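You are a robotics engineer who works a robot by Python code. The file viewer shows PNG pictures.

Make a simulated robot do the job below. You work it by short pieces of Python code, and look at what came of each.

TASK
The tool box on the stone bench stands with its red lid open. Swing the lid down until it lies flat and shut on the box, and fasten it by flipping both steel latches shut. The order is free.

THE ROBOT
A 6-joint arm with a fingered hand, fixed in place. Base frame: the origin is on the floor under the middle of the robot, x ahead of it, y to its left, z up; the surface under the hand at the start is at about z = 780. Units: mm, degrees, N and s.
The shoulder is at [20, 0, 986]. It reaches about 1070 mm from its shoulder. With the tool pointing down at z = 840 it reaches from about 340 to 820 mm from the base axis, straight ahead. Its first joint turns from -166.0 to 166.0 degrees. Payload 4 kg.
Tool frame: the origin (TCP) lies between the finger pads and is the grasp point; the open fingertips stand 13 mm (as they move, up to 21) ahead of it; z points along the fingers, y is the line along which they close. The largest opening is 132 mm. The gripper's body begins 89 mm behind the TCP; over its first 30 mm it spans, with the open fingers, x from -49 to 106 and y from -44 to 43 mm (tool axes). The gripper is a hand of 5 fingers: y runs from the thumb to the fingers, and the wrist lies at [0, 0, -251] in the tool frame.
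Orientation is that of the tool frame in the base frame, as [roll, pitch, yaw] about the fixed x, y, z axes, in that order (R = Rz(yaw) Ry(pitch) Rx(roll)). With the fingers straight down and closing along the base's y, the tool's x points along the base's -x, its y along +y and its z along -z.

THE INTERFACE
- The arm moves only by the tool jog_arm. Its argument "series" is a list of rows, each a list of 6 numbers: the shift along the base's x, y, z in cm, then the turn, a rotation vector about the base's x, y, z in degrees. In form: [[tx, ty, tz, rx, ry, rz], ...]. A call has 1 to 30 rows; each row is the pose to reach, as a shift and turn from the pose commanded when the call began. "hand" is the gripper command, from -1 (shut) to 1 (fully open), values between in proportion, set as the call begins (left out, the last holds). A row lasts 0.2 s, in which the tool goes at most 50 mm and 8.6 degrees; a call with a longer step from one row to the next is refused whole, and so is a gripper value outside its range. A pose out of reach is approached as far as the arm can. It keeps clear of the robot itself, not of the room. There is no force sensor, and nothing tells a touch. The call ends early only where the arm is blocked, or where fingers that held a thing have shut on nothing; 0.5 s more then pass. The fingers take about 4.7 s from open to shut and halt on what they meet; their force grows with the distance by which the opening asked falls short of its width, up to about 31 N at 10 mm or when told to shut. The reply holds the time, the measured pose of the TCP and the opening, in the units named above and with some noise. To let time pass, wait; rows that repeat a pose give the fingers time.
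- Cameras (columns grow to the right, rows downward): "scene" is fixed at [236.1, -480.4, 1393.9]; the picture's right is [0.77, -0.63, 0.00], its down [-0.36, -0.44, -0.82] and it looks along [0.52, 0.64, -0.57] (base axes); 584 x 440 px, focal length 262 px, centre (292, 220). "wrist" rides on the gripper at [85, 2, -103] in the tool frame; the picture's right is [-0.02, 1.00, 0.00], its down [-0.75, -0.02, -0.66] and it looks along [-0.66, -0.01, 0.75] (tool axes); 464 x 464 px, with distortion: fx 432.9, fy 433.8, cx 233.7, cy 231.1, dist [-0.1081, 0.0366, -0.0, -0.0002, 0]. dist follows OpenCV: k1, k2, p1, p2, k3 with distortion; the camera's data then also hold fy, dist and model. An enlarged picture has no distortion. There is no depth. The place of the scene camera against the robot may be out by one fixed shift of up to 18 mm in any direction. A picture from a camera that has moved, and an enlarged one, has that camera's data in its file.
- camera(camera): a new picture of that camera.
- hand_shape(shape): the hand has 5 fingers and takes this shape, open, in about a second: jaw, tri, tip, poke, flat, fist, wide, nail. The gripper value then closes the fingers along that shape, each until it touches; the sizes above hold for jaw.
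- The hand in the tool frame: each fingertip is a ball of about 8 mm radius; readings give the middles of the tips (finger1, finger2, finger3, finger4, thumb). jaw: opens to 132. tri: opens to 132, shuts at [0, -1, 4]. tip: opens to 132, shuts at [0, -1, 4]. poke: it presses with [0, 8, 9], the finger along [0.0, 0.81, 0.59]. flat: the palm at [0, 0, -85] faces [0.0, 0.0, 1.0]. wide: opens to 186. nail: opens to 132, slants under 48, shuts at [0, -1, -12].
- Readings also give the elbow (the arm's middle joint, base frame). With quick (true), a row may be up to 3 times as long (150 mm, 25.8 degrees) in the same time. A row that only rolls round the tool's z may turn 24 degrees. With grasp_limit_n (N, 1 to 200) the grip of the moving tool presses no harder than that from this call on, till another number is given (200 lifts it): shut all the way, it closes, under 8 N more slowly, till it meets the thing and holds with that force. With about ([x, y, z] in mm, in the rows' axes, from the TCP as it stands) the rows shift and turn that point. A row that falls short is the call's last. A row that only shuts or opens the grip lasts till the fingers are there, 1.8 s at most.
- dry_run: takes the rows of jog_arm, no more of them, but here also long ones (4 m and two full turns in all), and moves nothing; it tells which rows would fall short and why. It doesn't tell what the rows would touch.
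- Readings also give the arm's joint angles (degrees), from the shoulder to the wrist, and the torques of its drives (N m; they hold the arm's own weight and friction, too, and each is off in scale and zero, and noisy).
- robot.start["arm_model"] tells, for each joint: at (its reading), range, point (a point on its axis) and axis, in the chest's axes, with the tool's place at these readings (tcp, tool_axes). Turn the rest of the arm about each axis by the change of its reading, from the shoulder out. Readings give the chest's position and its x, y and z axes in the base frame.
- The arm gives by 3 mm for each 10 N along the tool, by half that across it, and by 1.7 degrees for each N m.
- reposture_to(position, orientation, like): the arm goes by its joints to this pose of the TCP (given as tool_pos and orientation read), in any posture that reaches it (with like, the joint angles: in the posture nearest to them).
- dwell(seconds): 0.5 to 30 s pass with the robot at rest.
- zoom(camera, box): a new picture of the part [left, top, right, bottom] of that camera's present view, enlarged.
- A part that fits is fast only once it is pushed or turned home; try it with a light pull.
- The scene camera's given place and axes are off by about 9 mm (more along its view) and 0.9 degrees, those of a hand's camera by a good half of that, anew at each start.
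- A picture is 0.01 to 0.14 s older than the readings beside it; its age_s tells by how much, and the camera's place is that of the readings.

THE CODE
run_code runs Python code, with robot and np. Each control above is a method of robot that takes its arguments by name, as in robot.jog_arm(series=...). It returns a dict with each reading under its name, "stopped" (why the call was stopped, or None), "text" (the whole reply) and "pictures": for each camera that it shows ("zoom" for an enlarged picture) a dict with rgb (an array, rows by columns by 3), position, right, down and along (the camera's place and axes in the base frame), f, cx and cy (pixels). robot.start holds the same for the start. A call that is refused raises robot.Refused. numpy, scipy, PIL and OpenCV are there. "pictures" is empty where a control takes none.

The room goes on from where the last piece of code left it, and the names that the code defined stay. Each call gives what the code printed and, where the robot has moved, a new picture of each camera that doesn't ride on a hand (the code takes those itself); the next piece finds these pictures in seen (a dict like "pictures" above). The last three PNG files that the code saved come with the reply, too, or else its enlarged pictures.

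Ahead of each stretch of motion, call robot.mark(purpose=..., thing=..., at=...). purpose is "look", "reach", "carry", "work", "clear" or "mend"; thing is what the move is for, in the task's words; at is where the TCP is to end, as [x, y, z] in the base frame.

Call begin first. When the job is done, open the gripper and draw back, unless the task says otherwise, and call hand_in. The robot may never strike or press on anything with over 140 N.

Request:
begin()

```text
The code runs in /workdir/runs/start0.
time_s: 0.0
tool_pos: [446.6, 120.5, 1229.3]
orientation: [-179.9, 0.0, 180.0]
finger_gap: 131.5
shape: jaw
fingertips: [[35.3, 73.7, 5.2], [12.2, 73.6, 4.4], [-11.7, 74.7, 4.9], [-35.2, 73.3, 5.0], [-0.3, -75.7, 2.9]]
joint angles: [-15.0, 5.9, 0.0, 83.0, -3.7, 91.1, -71.3]
joint torques: [-0.77, -15.78, 0.7, -10.66, -0.06, -0.11, 0.14]
elbow: [102.0, 21.6, 1431.6]
chest position: [0.4, 0.3, 985.3]
chest axes: [[1.0, 0.0002, 0.0], [-0.0002, 1.0, 0.0], [0.0, 0.0, 1.0]]
at 0 s; pictures: scene
```

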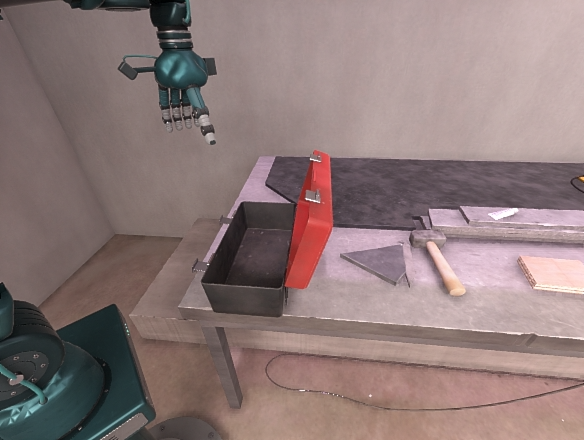

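```python
from PIL import Image
print(robot.start.keys())
print(robot.start['arm_model'])
s=robot.camera(camera='scene')['pictures']['scene']
print({k:v for k,v in s.items() if k!='rgb'})
z=robot.zoom(camera='scene',box=[175,135,375,335])['pictures']['zoom']
print({k:v for k,v in z.items() if k!='rgb'}, z['rgb'].shape)
Image.fromarray(z['rgb']).save('z0.png')
w=robot.camera(camera='wrist')['pictures']['wrist']
print({k:v for k,v in w.items() if k!='rgb'})
Image.fromarray(w['rgb']).resize((928,928),Image.LANCZOS).save('w0.png')
```

```text
dict_keys(['stopped', 'text', 'time_s', 'tool_pos', 'orientation', 'finger_gap', 'shape', 'fingertips', 'joint angles', 'joint torques', 'elbow', 'chest position', 'chest axes', 'pictures', 'arm_model'])
{'at': [-15.0, 5.89, 0.0, 83.01, -3.67, 91.08, -71.35], 'range': [[-164.0, 164.0], [-84.0, 118.0], [0.0, 0.0], [2.0, 147.0], [-84.0, 84.0], [-115.0, 115.0], [-172.0, 172.0]], 'point': [[20.0, 0.0, -176.1], [20.0, 0.0, 0.0], [33.5, 3.6, 135.7], [103.9, 22.5, 448.2], [367.0, 93.0, 493.8], [446.6, 119.9, 495.4], [446.6, 119.8, 425.4]], 'axis': [[0.0, 0.0, -1.0], [-0.2588, 0.9659, 0.0], [0.0, 0.0, 0.0], [-0.2588, 0.9659, 0.0], [0.0186, 0.005, -0.9998], [-0.32, 0.9474, -0.0012], [0.0007, -0.0011, -1.0]], 'slides': [False, False, False, False, False, False, False], 'tcp': [446.8, 119.6, 244.0], 'tool_axes': [[-1.0, -0.0002, -0.0007], [-0.0002, 1.0, -0.0011], [0.0007, -0.0011, -1.0]]}
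{'position': array([ 236.1, -480.4, 1393.9]), 'right': array([ 0.7741, -0.6331,  0.    ]), 'down': array([-0.3607, -0.441 , -0.8219]), 'along': array([ 0.5203,  0.6362, -0.5697]), 'f': 262.0, 'cx': 292.0, 'cy': 220.0, 'age_s': 0.097}
{'position': array([ 236.1, -480.4, 1393.9]), 'right': array([ 0.7741, -0.6331,  0.    ]), 'down': array([-0.3607, -0.441 , -0.8219]), 'along': array([ 0.5203,  0.6362, -0.5697]), 'f': 576.5, 'cx': 329.4, 'cy': 187.0, 'age_s': 0.097} (440, 584, 3)
{'position': array([ 361.9,  120.4, 1332.5]), 'right': array([ 0.02  ,  0.9998, -0.0023]), 'down': array([ 0.7529, -0.0135,  0.658 ]), 'along': array([ 0.6578, -0.0149, -0.753 ]), 'f': 432.9, 'cx': 233.7, 'cy': 231.1, 'fy': 433.8, 'dist': array([-0.1081,  0.0366, -0.    , -0.0002,  0.    ]), 'model': 'radial', 'age_s': 0.024}
at 0 s; pictures: z0.png, w0.png
```

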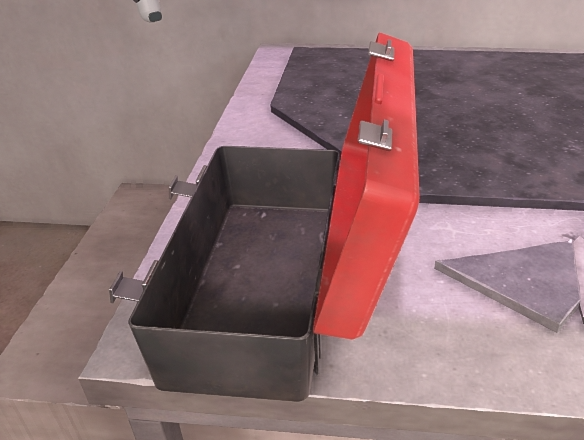

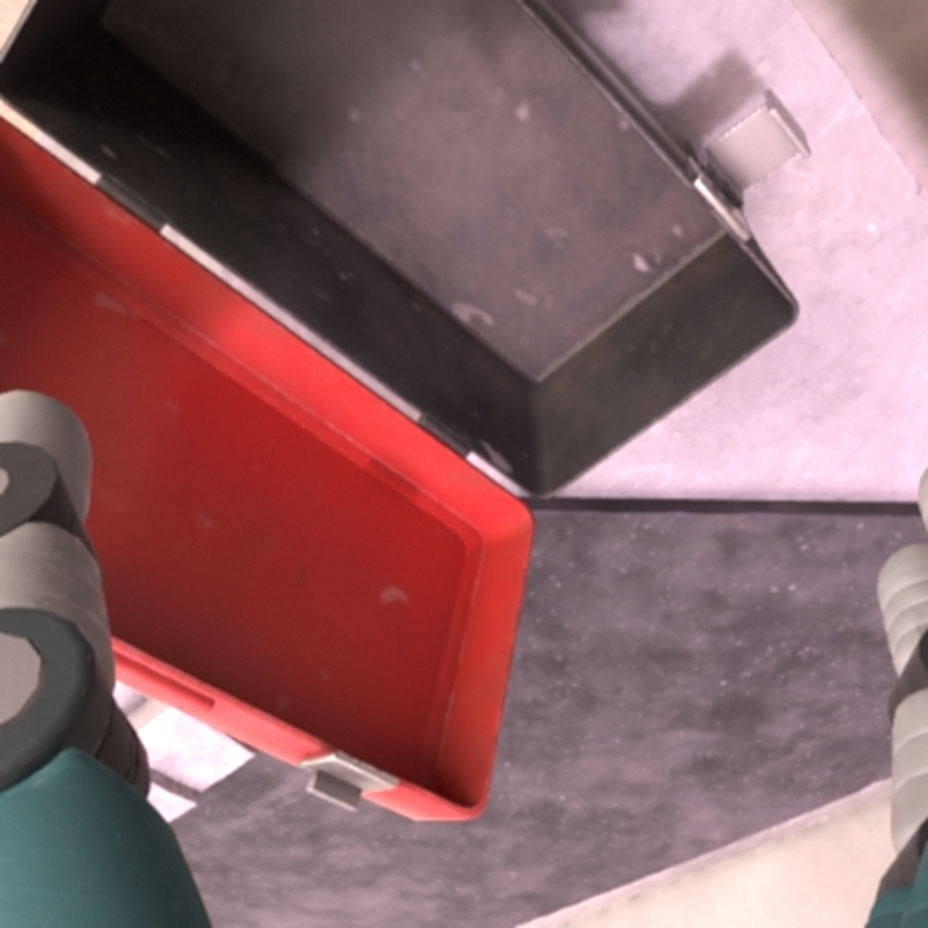

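```python
def zoom(cam,box,name,scale=1.5):
    z=robot.zoom(camera=cam,box=box)['pictures']['zoom']
    im=Image.fromarray(z['rgb']); 
    im.resize((int(im.width*scale),int(im.height*scale)),Image.LANCZOS).save(name)
    z['scale']=scale
    print(name,{k:v for k,v in z.items() if k!='rgb'},z['rgb'].shape)
    return z
zA=zoom('scene',[180,195,300,325],'zA.png',2)
zB=zoom('scene',[275,140,355,220],'zB.png',2)
zC=zoom('scene',[182,245,232,285],'zC.png',2)
```

```text
zA.png {'position': array([ 236.1, -480.4, 1393.9]), 'right': array([ 0.7741, -0.6331,  0.    ]), 'down': array([-0.3607, -0.441 , -0.8219]), 'along': array([ 0.5203,  0.6362, -0.5697]), 'f': 886.8, 'cx': 468.0, 'cy': 84.6, 'age_s': 0.097, 'scale': 2} (440, 584, 3)
zB.png {'position': array([ 236.1, -480.4, 1393.9]), 'right': array([ 0.7741, -0.6331,  0.    ]), 'down': array([-0.3607, -0.441 , -0.8219]), 'along': array([ 0.5203,  0.6362, -0.5697]), 'f': 1441.1, 'cx': 165.5, 'cy': 440.0, 'age_s': 0.097, 'scale': 2} (440, 584, 3)
zC.png {'position': array([ 236.1, -480.4, 1393.9]), 'right': array([ 0.7741, -0.6331,  0.    ]), 'down': array([-0.3607, -0.441 , -0.8219]), 'along': array([ 0.5203,  0.6362, -0.5697]), 'f': 2882.3, 'cx': 1227.0, 'cy': -275.0, 'age_s': 0.097, 'scale': 2} (440, 584, 3)
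at 0 s; pictures: zA.png, zB.png, zC.png
```

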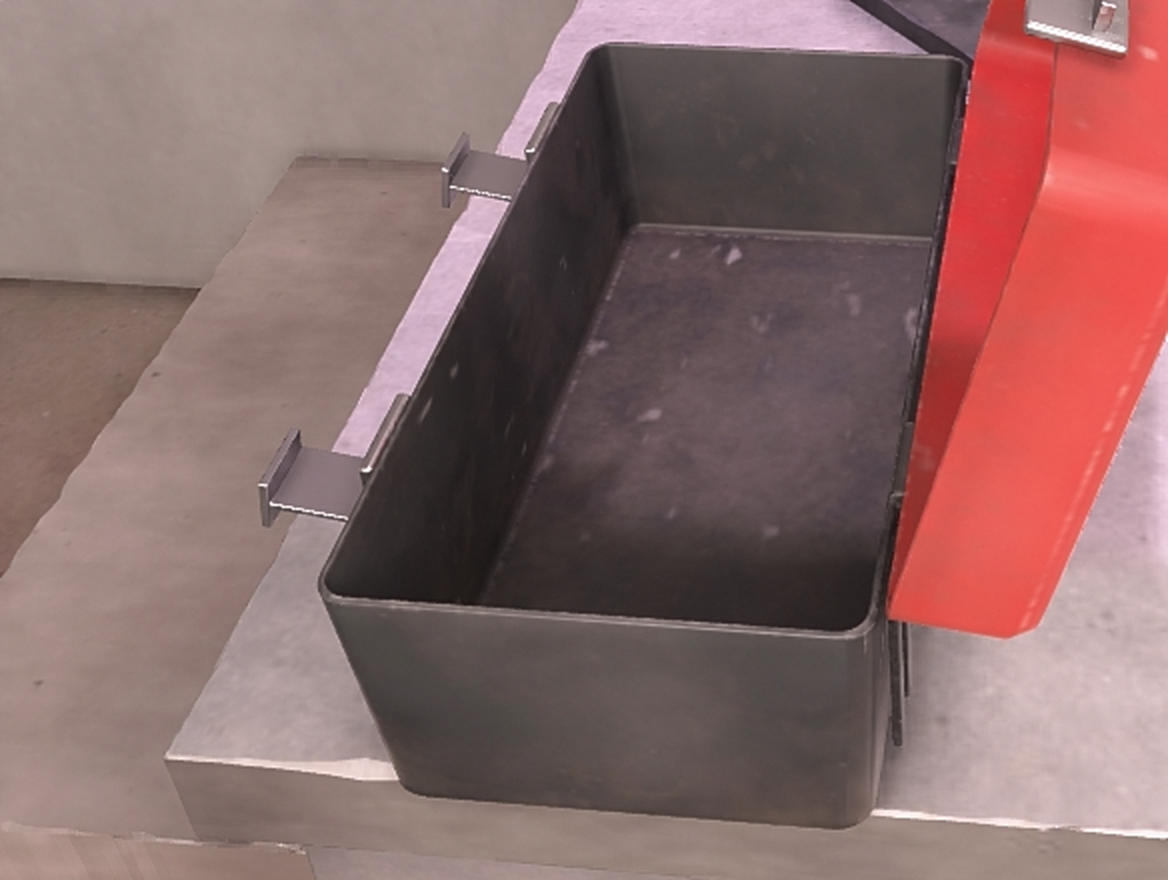

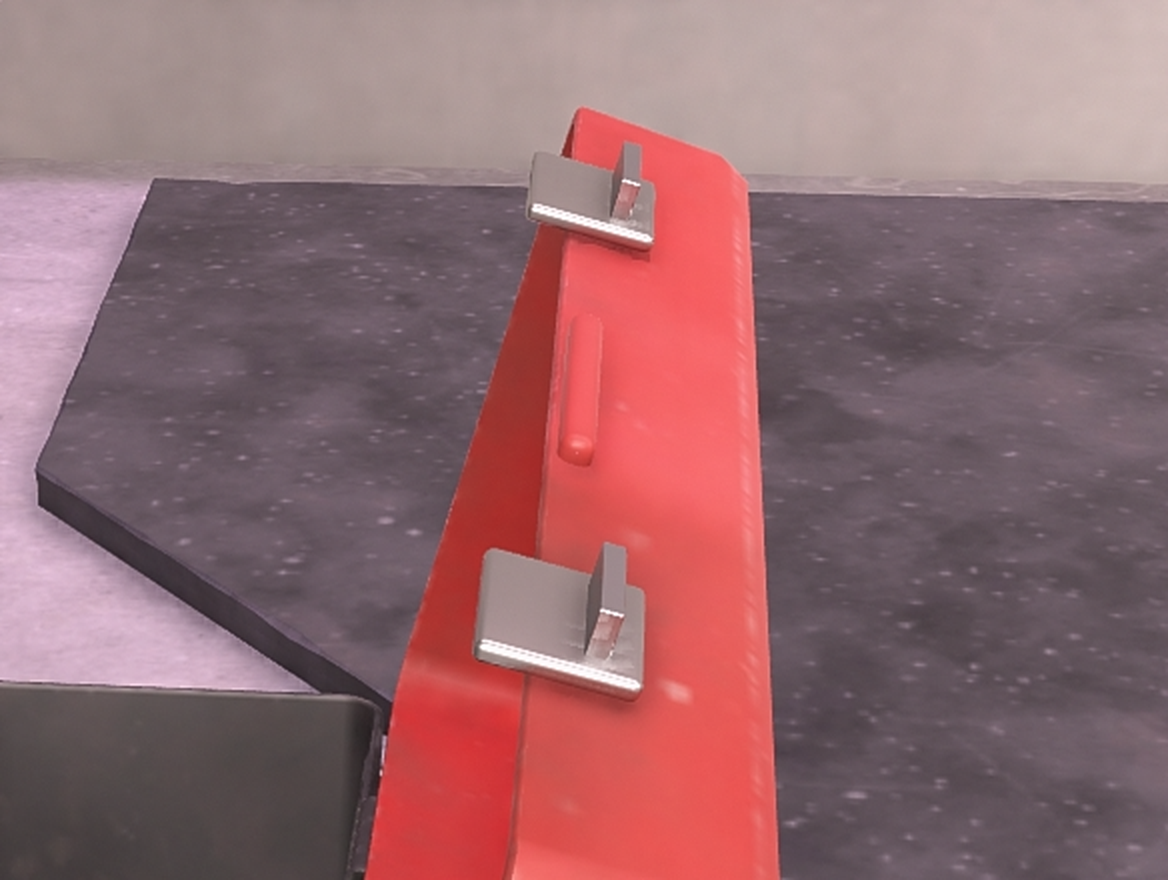

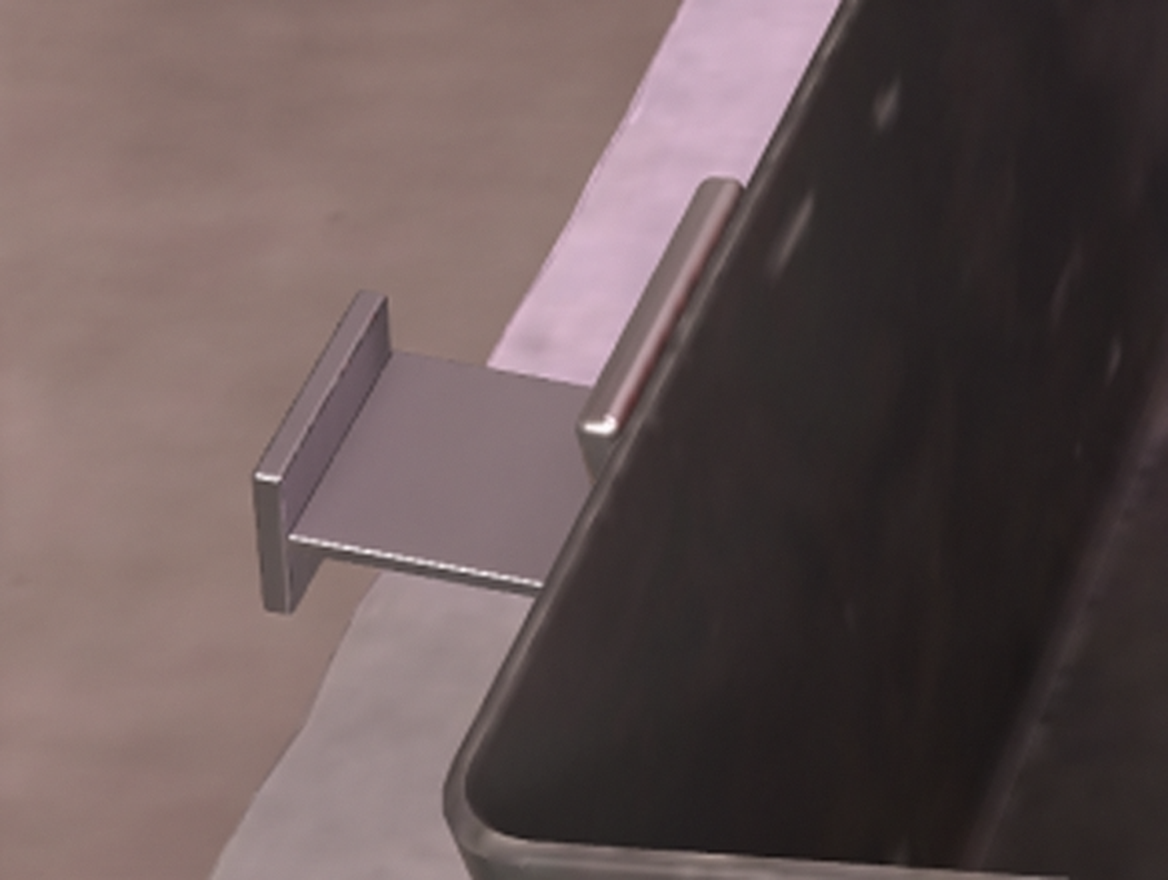

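```python
wA=zoom('wrist',[320,30,430,180],'wA.png',2)
wB=zoom('wrist',[130,340,260,430],'wB.png',2)
wC=zoom('wrist',[0,0,464,464],'wC.png',2)
```

```text
wA.png {'position': array([ 361.9,  120.4, 1332.5]), 'right': array([ 0.02  ,  0.9998, -0.0023]), 'down': array([ 0.7529, -0.0135,  0.658 ]), 'along': array([ 0.6578, -0.0149, -0.753 ]), 'f': 1269.8, 'cx': -196.1, 'cy': 614.4, 'age_s': 0.024, 'scale': 2} (464, 464, 3)
wB.png {'position': array([ 361.9,  120.4, 1332.5]), 'right': array([ 0.02  ,  0.9998, -0.0023]), 'down': array([ 0.7529, -0.0135,  0.658 ]), 'along': array([ 0.6578, -0.0149, -0.753 ]), 'f': 1504.2, 'cx': 370.5, 'cy': -313.0, 'age_s': 0.024, 'scale': 2} (464, 464, 3)
wC.png {'position': array([ 361.9,  120.4, 1332.5]), 'right': array([ 0.02  ,  0.9998, -0.0023]), 'down': array([ 0.7529, -0.0135,  0.658 ]), 'along': array([ 0.6578, -0.0149, -0.753 ]), 'f': 409.4, 'cx': 233.6, 'cy': 230.9, 'age_s': 0.024, 'scale': 2} (464, 464, 3)
at 0 s; pictures: wA.png, wB.png, wC.png
```

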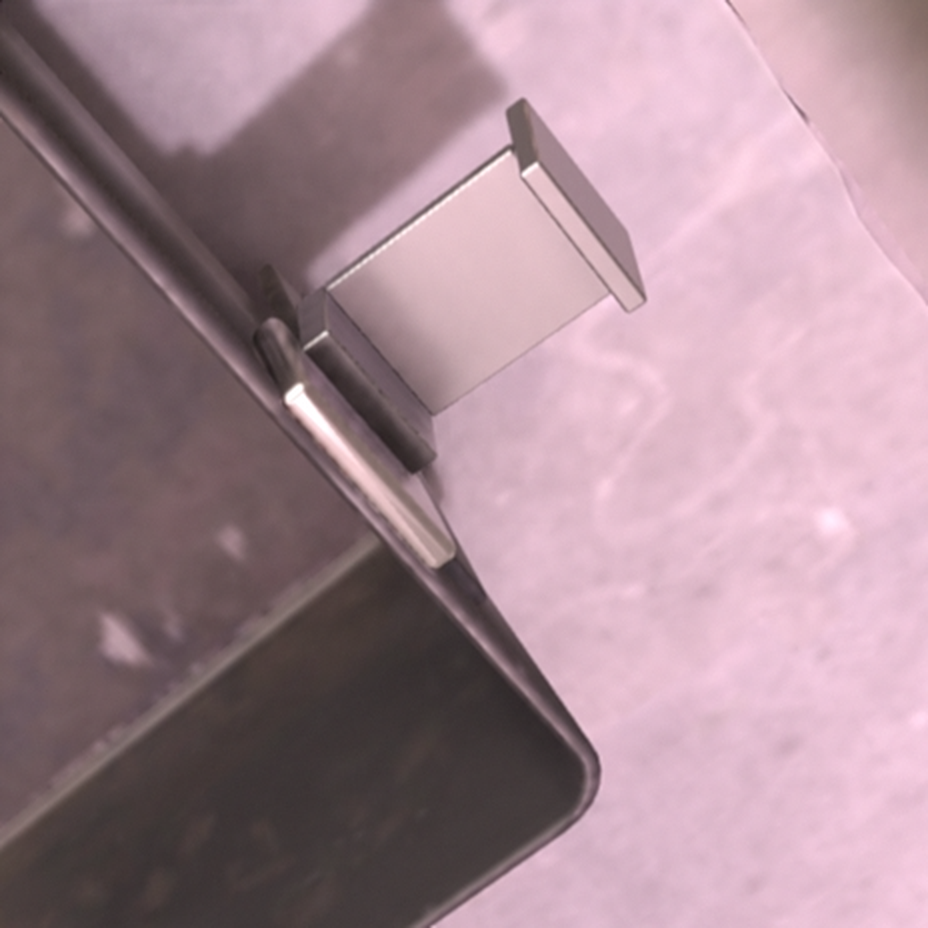

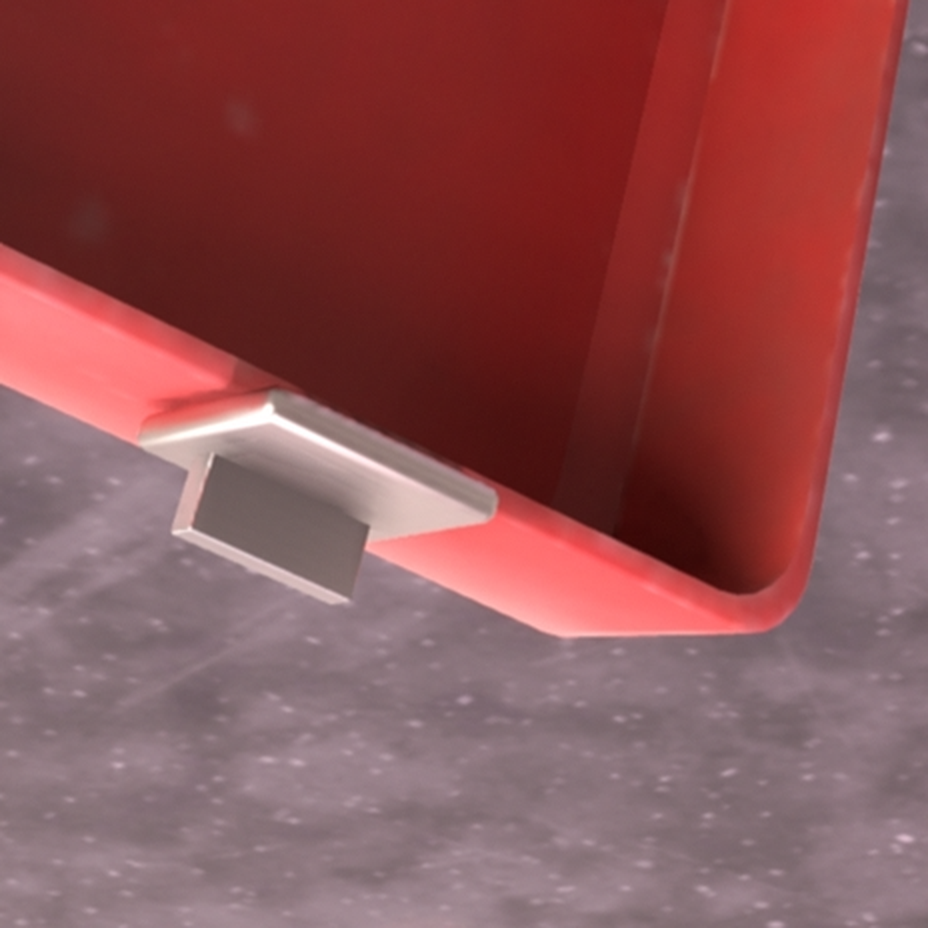

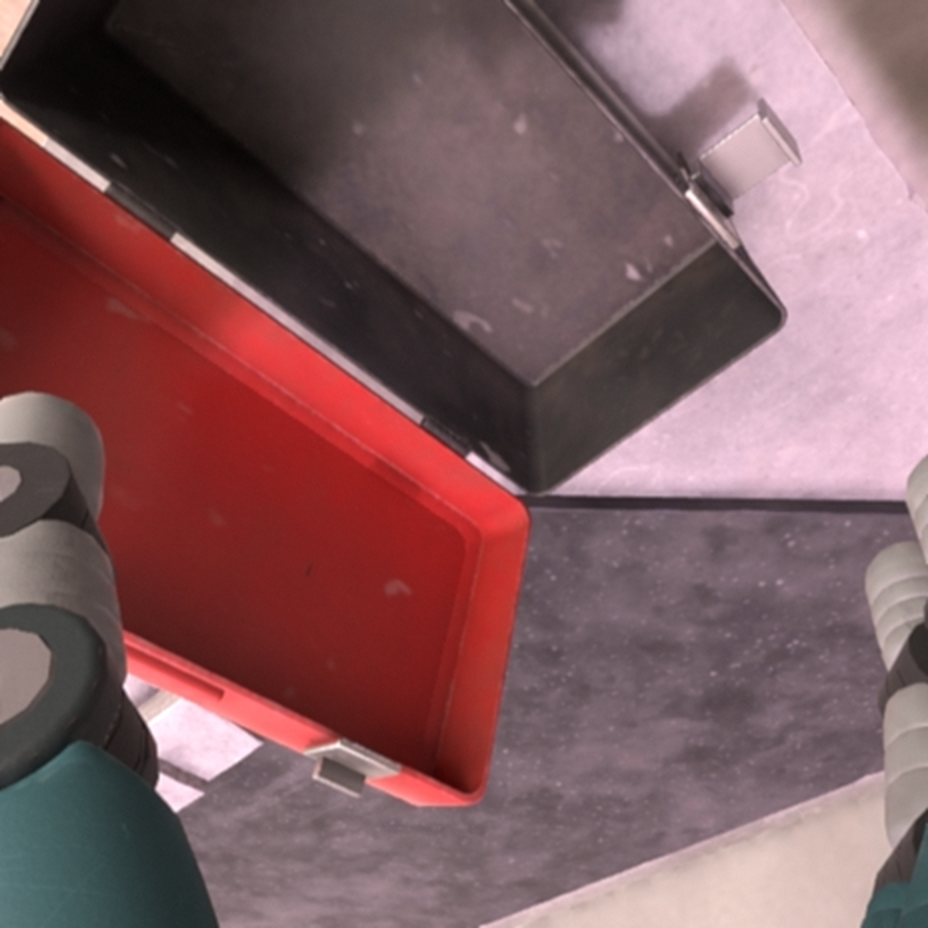

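```python
def ray(p,u,v):
    s=p.get('scale',1)
    d=np.array(p['along'])+np.array(p['right'])*(u/s-p['cx'])/p['f']+np.array(p['down'])*(v/s-p['cy'])/p['f']
    return np.array(p['position']),d/np.linalg.norm(d)
def tri(*obs):
    A=np.zeros((3,3));b=np.zeros(3);R=[]
    for p,u,v in obs:
        o,d=ray(p,u,v);M=np.eye(3)-np.outer(d,d);A+=M;b+=M@o;R.append((o,M))
    X=np.linalg.solve(A,b)
    return X.round(1),[round(float(np.linalg.norm(M@(X-o))),1) for o,M in R]
def onz(p,u,v,z):
    o,d=ray(p,u,v);return (o+d*(z-o[2])/d[2]).round(1)
def proj(p,X):
    X=np.array(X,float)-p['position'];s=p.get('scale',1)
    w=X@p['along']
    return np.stack([(X@p['right']/w*p['f']+p['cx'])*s,(X@p['down']/w*p['f']+p['cy'])*s],-1)
print('far front rim',tri((zA,597,45),(wC,787,318)))
print('far back rim',tri((zA,963,59),(wC,540,493)))
print('near back rim',tri((zA,868,634),(wC,-2,85)))
print('hook top near',tri((zA,445,168),(wA,530,170)))
print('hook top far',tri((zA,466,133),(wA,637,305)))
print('hook bot near',tri((zA,447,207),(wA,516,103)))
print('plate top near',tri((zA,530,152),(wA,294,395)))
print('plate top far',tri((zA,554,103),(wA,443,560)))
print('catch tip near',tri((zB,631,181),(wB,181,532)))
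print('catch tip far',tri((zB,632,144),(wB,343,601)))
print('catch plate near low',tri((zB,531,207),(wB,270,408)))
print('catch plate far low',tri((zB,535,153),(wB,494,512)))
print('lid far corner',tri((zB,579,108),(wB,795,615)))
for uv in [(403,790),(865,826),(167,757)]: print(onz(zA,*uv,780))
print(onz(zA,635,226,783),onz(wC,533,386,783),onz(wC,105,28,783))
zD=zoom('scene',[210,195,260,235],'zD.png',2)
zE=zoom('scene',[265,200,345,325],'zE.png',2)
zF=zoom('scene',[110,45,230,155],'zF.png',2)
```

```text
far front rim (array([640.9, 319.2, 874.8]), [1.5, 1.5])
far back rim (array([785.3, 165.8, 882.4]), [1.5, 1.5])
near back rim (array([ 491. , -127.2,  884.8]), [1.8, 1.8])
hook top near (array([524.1, 283.6, 858.2]), [0.2, 0.2])
hook top far (array([549.7, 309.8, 856.5]), [0.1, 0.1])
hook bot near (array([521.8, 287.5, 831.1]), [1.0, 1.0])
plate top near (array([556.1, 242.4, 877.2]), [1.1, 1.1])
plate top far (array([589.3, 276.3, 877.4]), [1.3, 1.3])
catch tip near (array([ 759.9,   33. , 1117. ]), [4.4, 4.4])
catch tip far (array([ 780.4,   53.6, 1116.6]), [4.7, 4.7])
catch plate near low (array([ 738. ,   47.5, 1110.8]), [4.3, 4.3])
catch plate far low (array([ 766. ,   76.3, 1110.9]), [4.6, 4.6])
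lid far corner (array([ 823.5,  119.1, 1098.3]), [4.2, 4.2])
[351.7   0.8 780. ]
[ 486.  -130.5  780. ]
[283.6  77.  780. ]
[622.9 267.3 783. ] [759.9 165.4 783. ] [ 486.8 -104.3  783. ]
zD.png {'position': array([ 236.1, -480.4, 1393.9]), 'right': array([ 0.7741, -0.6331,  0.    ]), 'down': array([-0.3607, -0.441 , -0.8219]), 'along': array([ 0.5203,  0.6362, -0.5697]), 'f': 2882.3, 'cx': 919.0, 'cy': 275.0, 'age_s': 0.097, 'scale': 2} (440, 584, 3)
zE.png {'position': array([ 236.1, -480.4, 1393.9]), 'right': array([ 0.7741, -0.6331,  0.    ]), 'down': array([-0.3607, -0.441 , -0.8219]), 'along': array([ 0.5203,  0.6362, -0.5697]), 'f': 922.3, 'cx': 246.2, 'cy': 70.4, 'age_s': 0.097, 'scale': 2} (440, 584, 3)
zF.png {'position': array([ 236.1, -480.4, 1393.9]), 'right': array([ 0.7741, -0.6331,  0.    ]), 'down': array([-0.3607, -0.441 , -0.8219]), 'along': array([ 0.5203,  0.6362, -0.5697]), 'f': 1048.1, 'cx': 780.0, 'cy': 700.0, 'age_s': 0.097, 'scale': 2} (440, 584, 3)
at 0 s; pictures: zD.png, zE.png, zF.png
```

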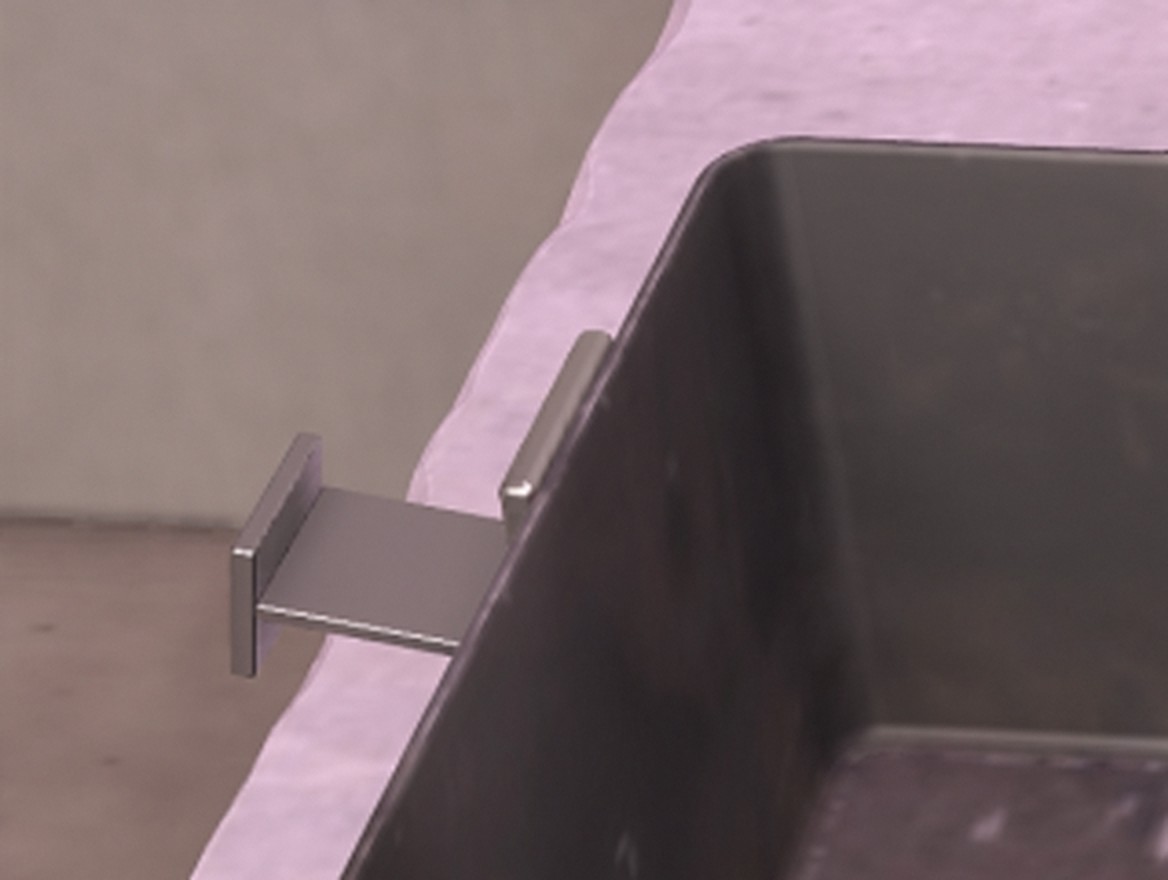

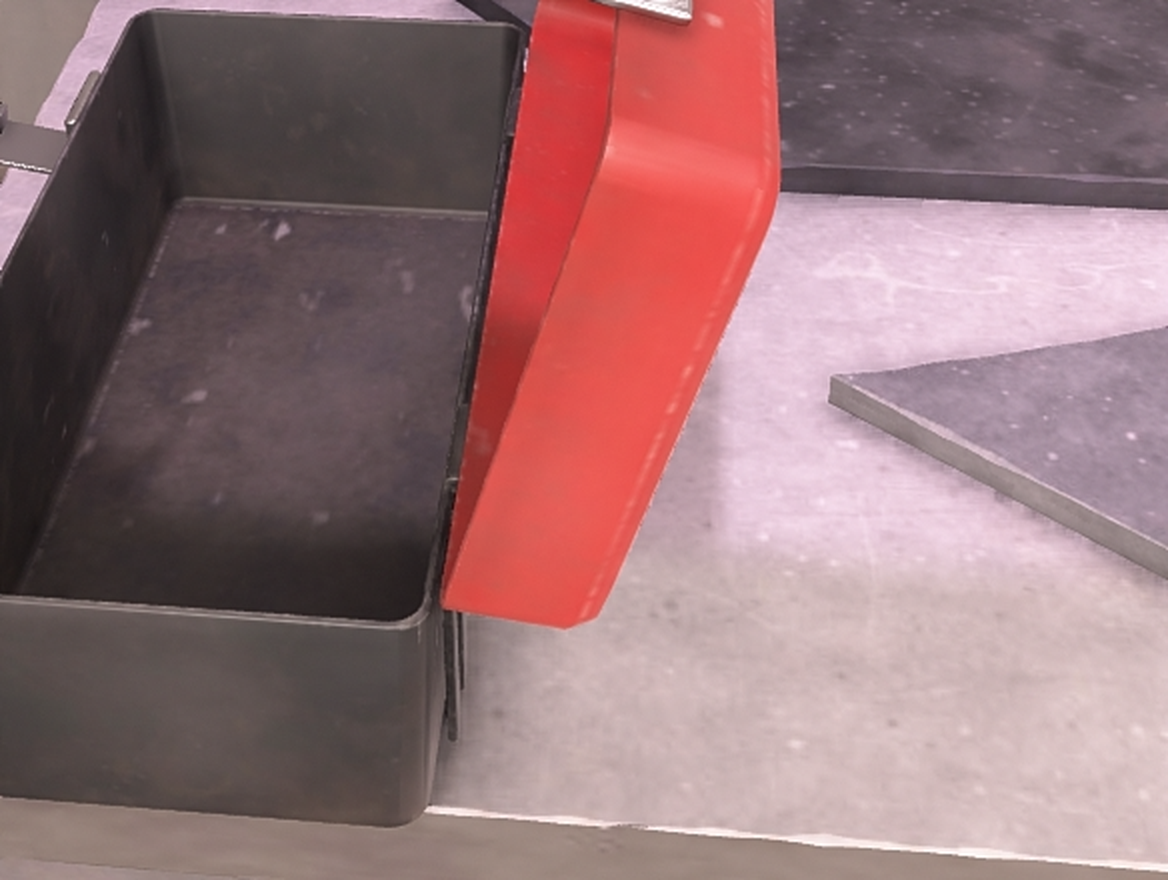

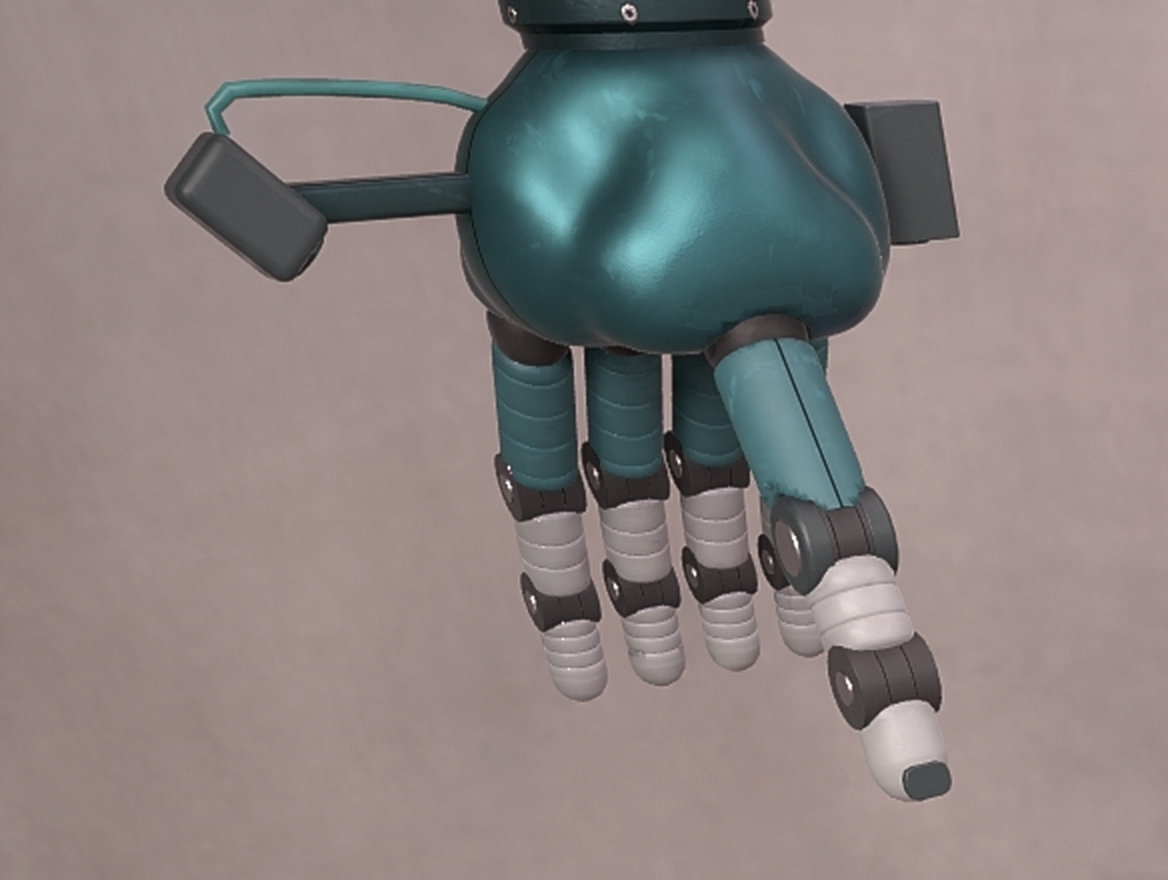

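```python
from scipy.spatial.transform import Rotation as Rot
from scipy.optimize import least_squares
import cv2
AM=robot.start['arm_model']; CH=np.array([0,0,985.6])
def fk(q,full=False):
    R=np.eye(3);t=np.zeros(3);pts=[]
    for i in range(7):
        a=np.array(AM['axis'][i]);p=np.array(AM['point'][i])
        pts.append(R@p+t+CH)
        if np.linalg.norm(a)<.5: continue
        Ri=Rot.from_rotvec(a/np.linalg.norm(a)*np.radians(q[i]-AM['at'][i])).as_matrix()
        t=t+R@(p-Ri@p);R=R@Ri
    P=R@np.array(AM['tcp'])+t+CH;M=R@np.array(AM['tool_axes']).T
    return (P,M,pts) if full else (P,M)
IDX=[0,1,3,4,5,6];LO=np.array(AM['range'])[IDX,0];HI=np.array(AM['range'])[IDX,1]
def ik(P,M,q0):
    def f(x):
        q=np.zeros(7);q[IDX]=x;p,m=fk(q)
        return np.r_[p-P,np.degrees(Rot.from_matrix(m@M.T).as_rotvec())*4]
    r=least_squares(f,np.clip(np.array(q0)[IDX],LO+.01,HI-.01),bounds=(LO,HI))
    q=np.zeros(7);q[IDX]=r.x;return q,np.linalg.norm(r.fun)
def RM(o): return Rot.from_euler('xyz',o,degrees=True).as_matrix()
st=robot.start
tips0=np.array(st['tool_pos'])+np.array(st['fingertips'])@RM(st['orientation']).T
print(proj(zF,tips0).round(0))
print(proj(wC,tips0).round(0))
zG=zoom('scene',[155,105,225,155],'zG.png',2)
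print(proj(zG,tips0).round(0))
```

```text
[[570. 649.]
 [648. 633.]
 [725. 621.]
 [801. 609.]
 [902. 739.]]
[[1010.  207.]
 [ 950.  351.]
 [ 905.  464.]
 [ 858.  554.]
 [  27.  434.]]
zG.png {'position': array([ 236.1, -480.4, 1393.9]), 'right': array([ 0.7741, -0.6331,  0.    ]), 'down': array([-0.3607, -0.441 , -0.8219]), 'along': array([ 0.5203,  0.6362, -0.5697]), 'f': 2186.0, 'cx': 1143.0, 'cy': 970.9, 'age_s': 0.097, 'scale': 2} (440, 584, 3)
[[221. 376.]
 [384. 342.]
 [545. 317.]
 [703. 293.]
 [913. 563.]]
at 0 s; pictures: zG.png
```

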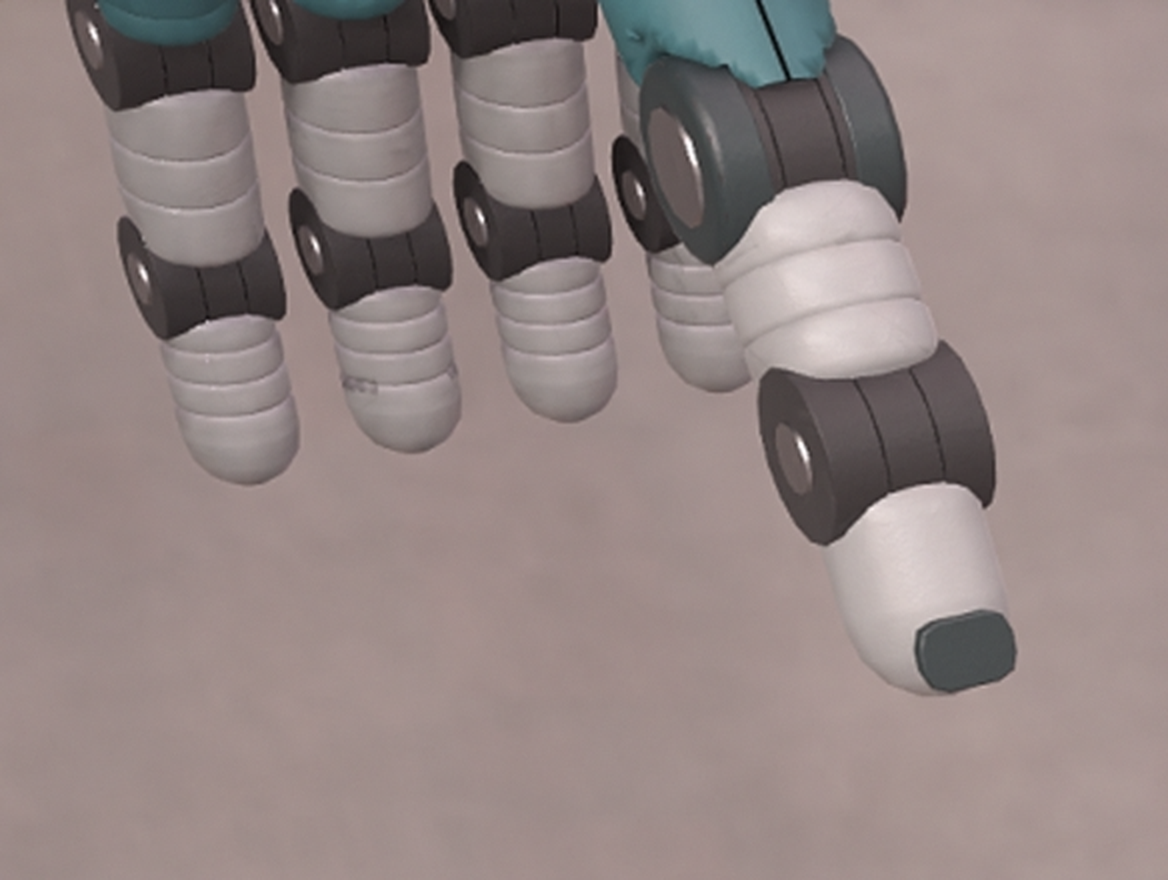

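```python
wD=zoom('wrist',[0,170,120,290],'wD.png',2)
wE=zoom('wrist',[344,210,464,330],'wE.png',2)
print(proj(wD,tips0).round(0));print(proj(wE,tips0).round(0))
zH=zoom('scene',[270,255,320,305],'zH.png',2)
```

```text
wD.png {'position': array([ 361.9,  120.4, 1332.5]), 'right': array([ 0.02  ,  0.9998, -0.0023]), 'down': array([ 0.7529, -0.0135,  0.658 ]), 'along': array([ 0.6578, -0.0149, -0.753 ]), 'f': 1584.3, 'cx': 883.0, 'cy': 236.0, 'age_s': 0.024, 'scale': 2} (464, 464, 3)
wE.png {'position': array([ 361.9,  120.4, 1332.5]), 'right': array([ 0.02  ,  0.9998, -0.0023]), 'down': array([ 0.7529, -0.0135,  0.658 ]), 'along': array([ 0.6578, -0.0149, -0.753 ]), 'f': 1576.7, 'cx': -404.9, 'cy': 85.3, 'age_s': 0.024, 'scale': 2} (464, 464, 3)
[[3867. -514.]
 [3636.   43.]
 [3462.  480.]
 [3278.  830.]
 [  61.  363.]]
[[ 1281.  -811.]
 [ 1051.  -256.]
 [  878.   178.]
 [  695.   527.]
 [-2507.    62.]]
zH.png {'position': array([ 236.1, -480.4, 1393.9]), 'right': array([ 0.7741, -0.6331,  0.    ]), 'down': array([-0.3607, -0.441 , -0.8219]), 'along': array([ 0.5203,  0.6362, -0.5697]), 'f': 2305.8, 'cx': 265.6, 'cy': -308.0, 'age_s': 0.097, 'scale': 2} (440, 584, 3)
at 0 s; pictures: wD.png, wE.png, zH.png
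```

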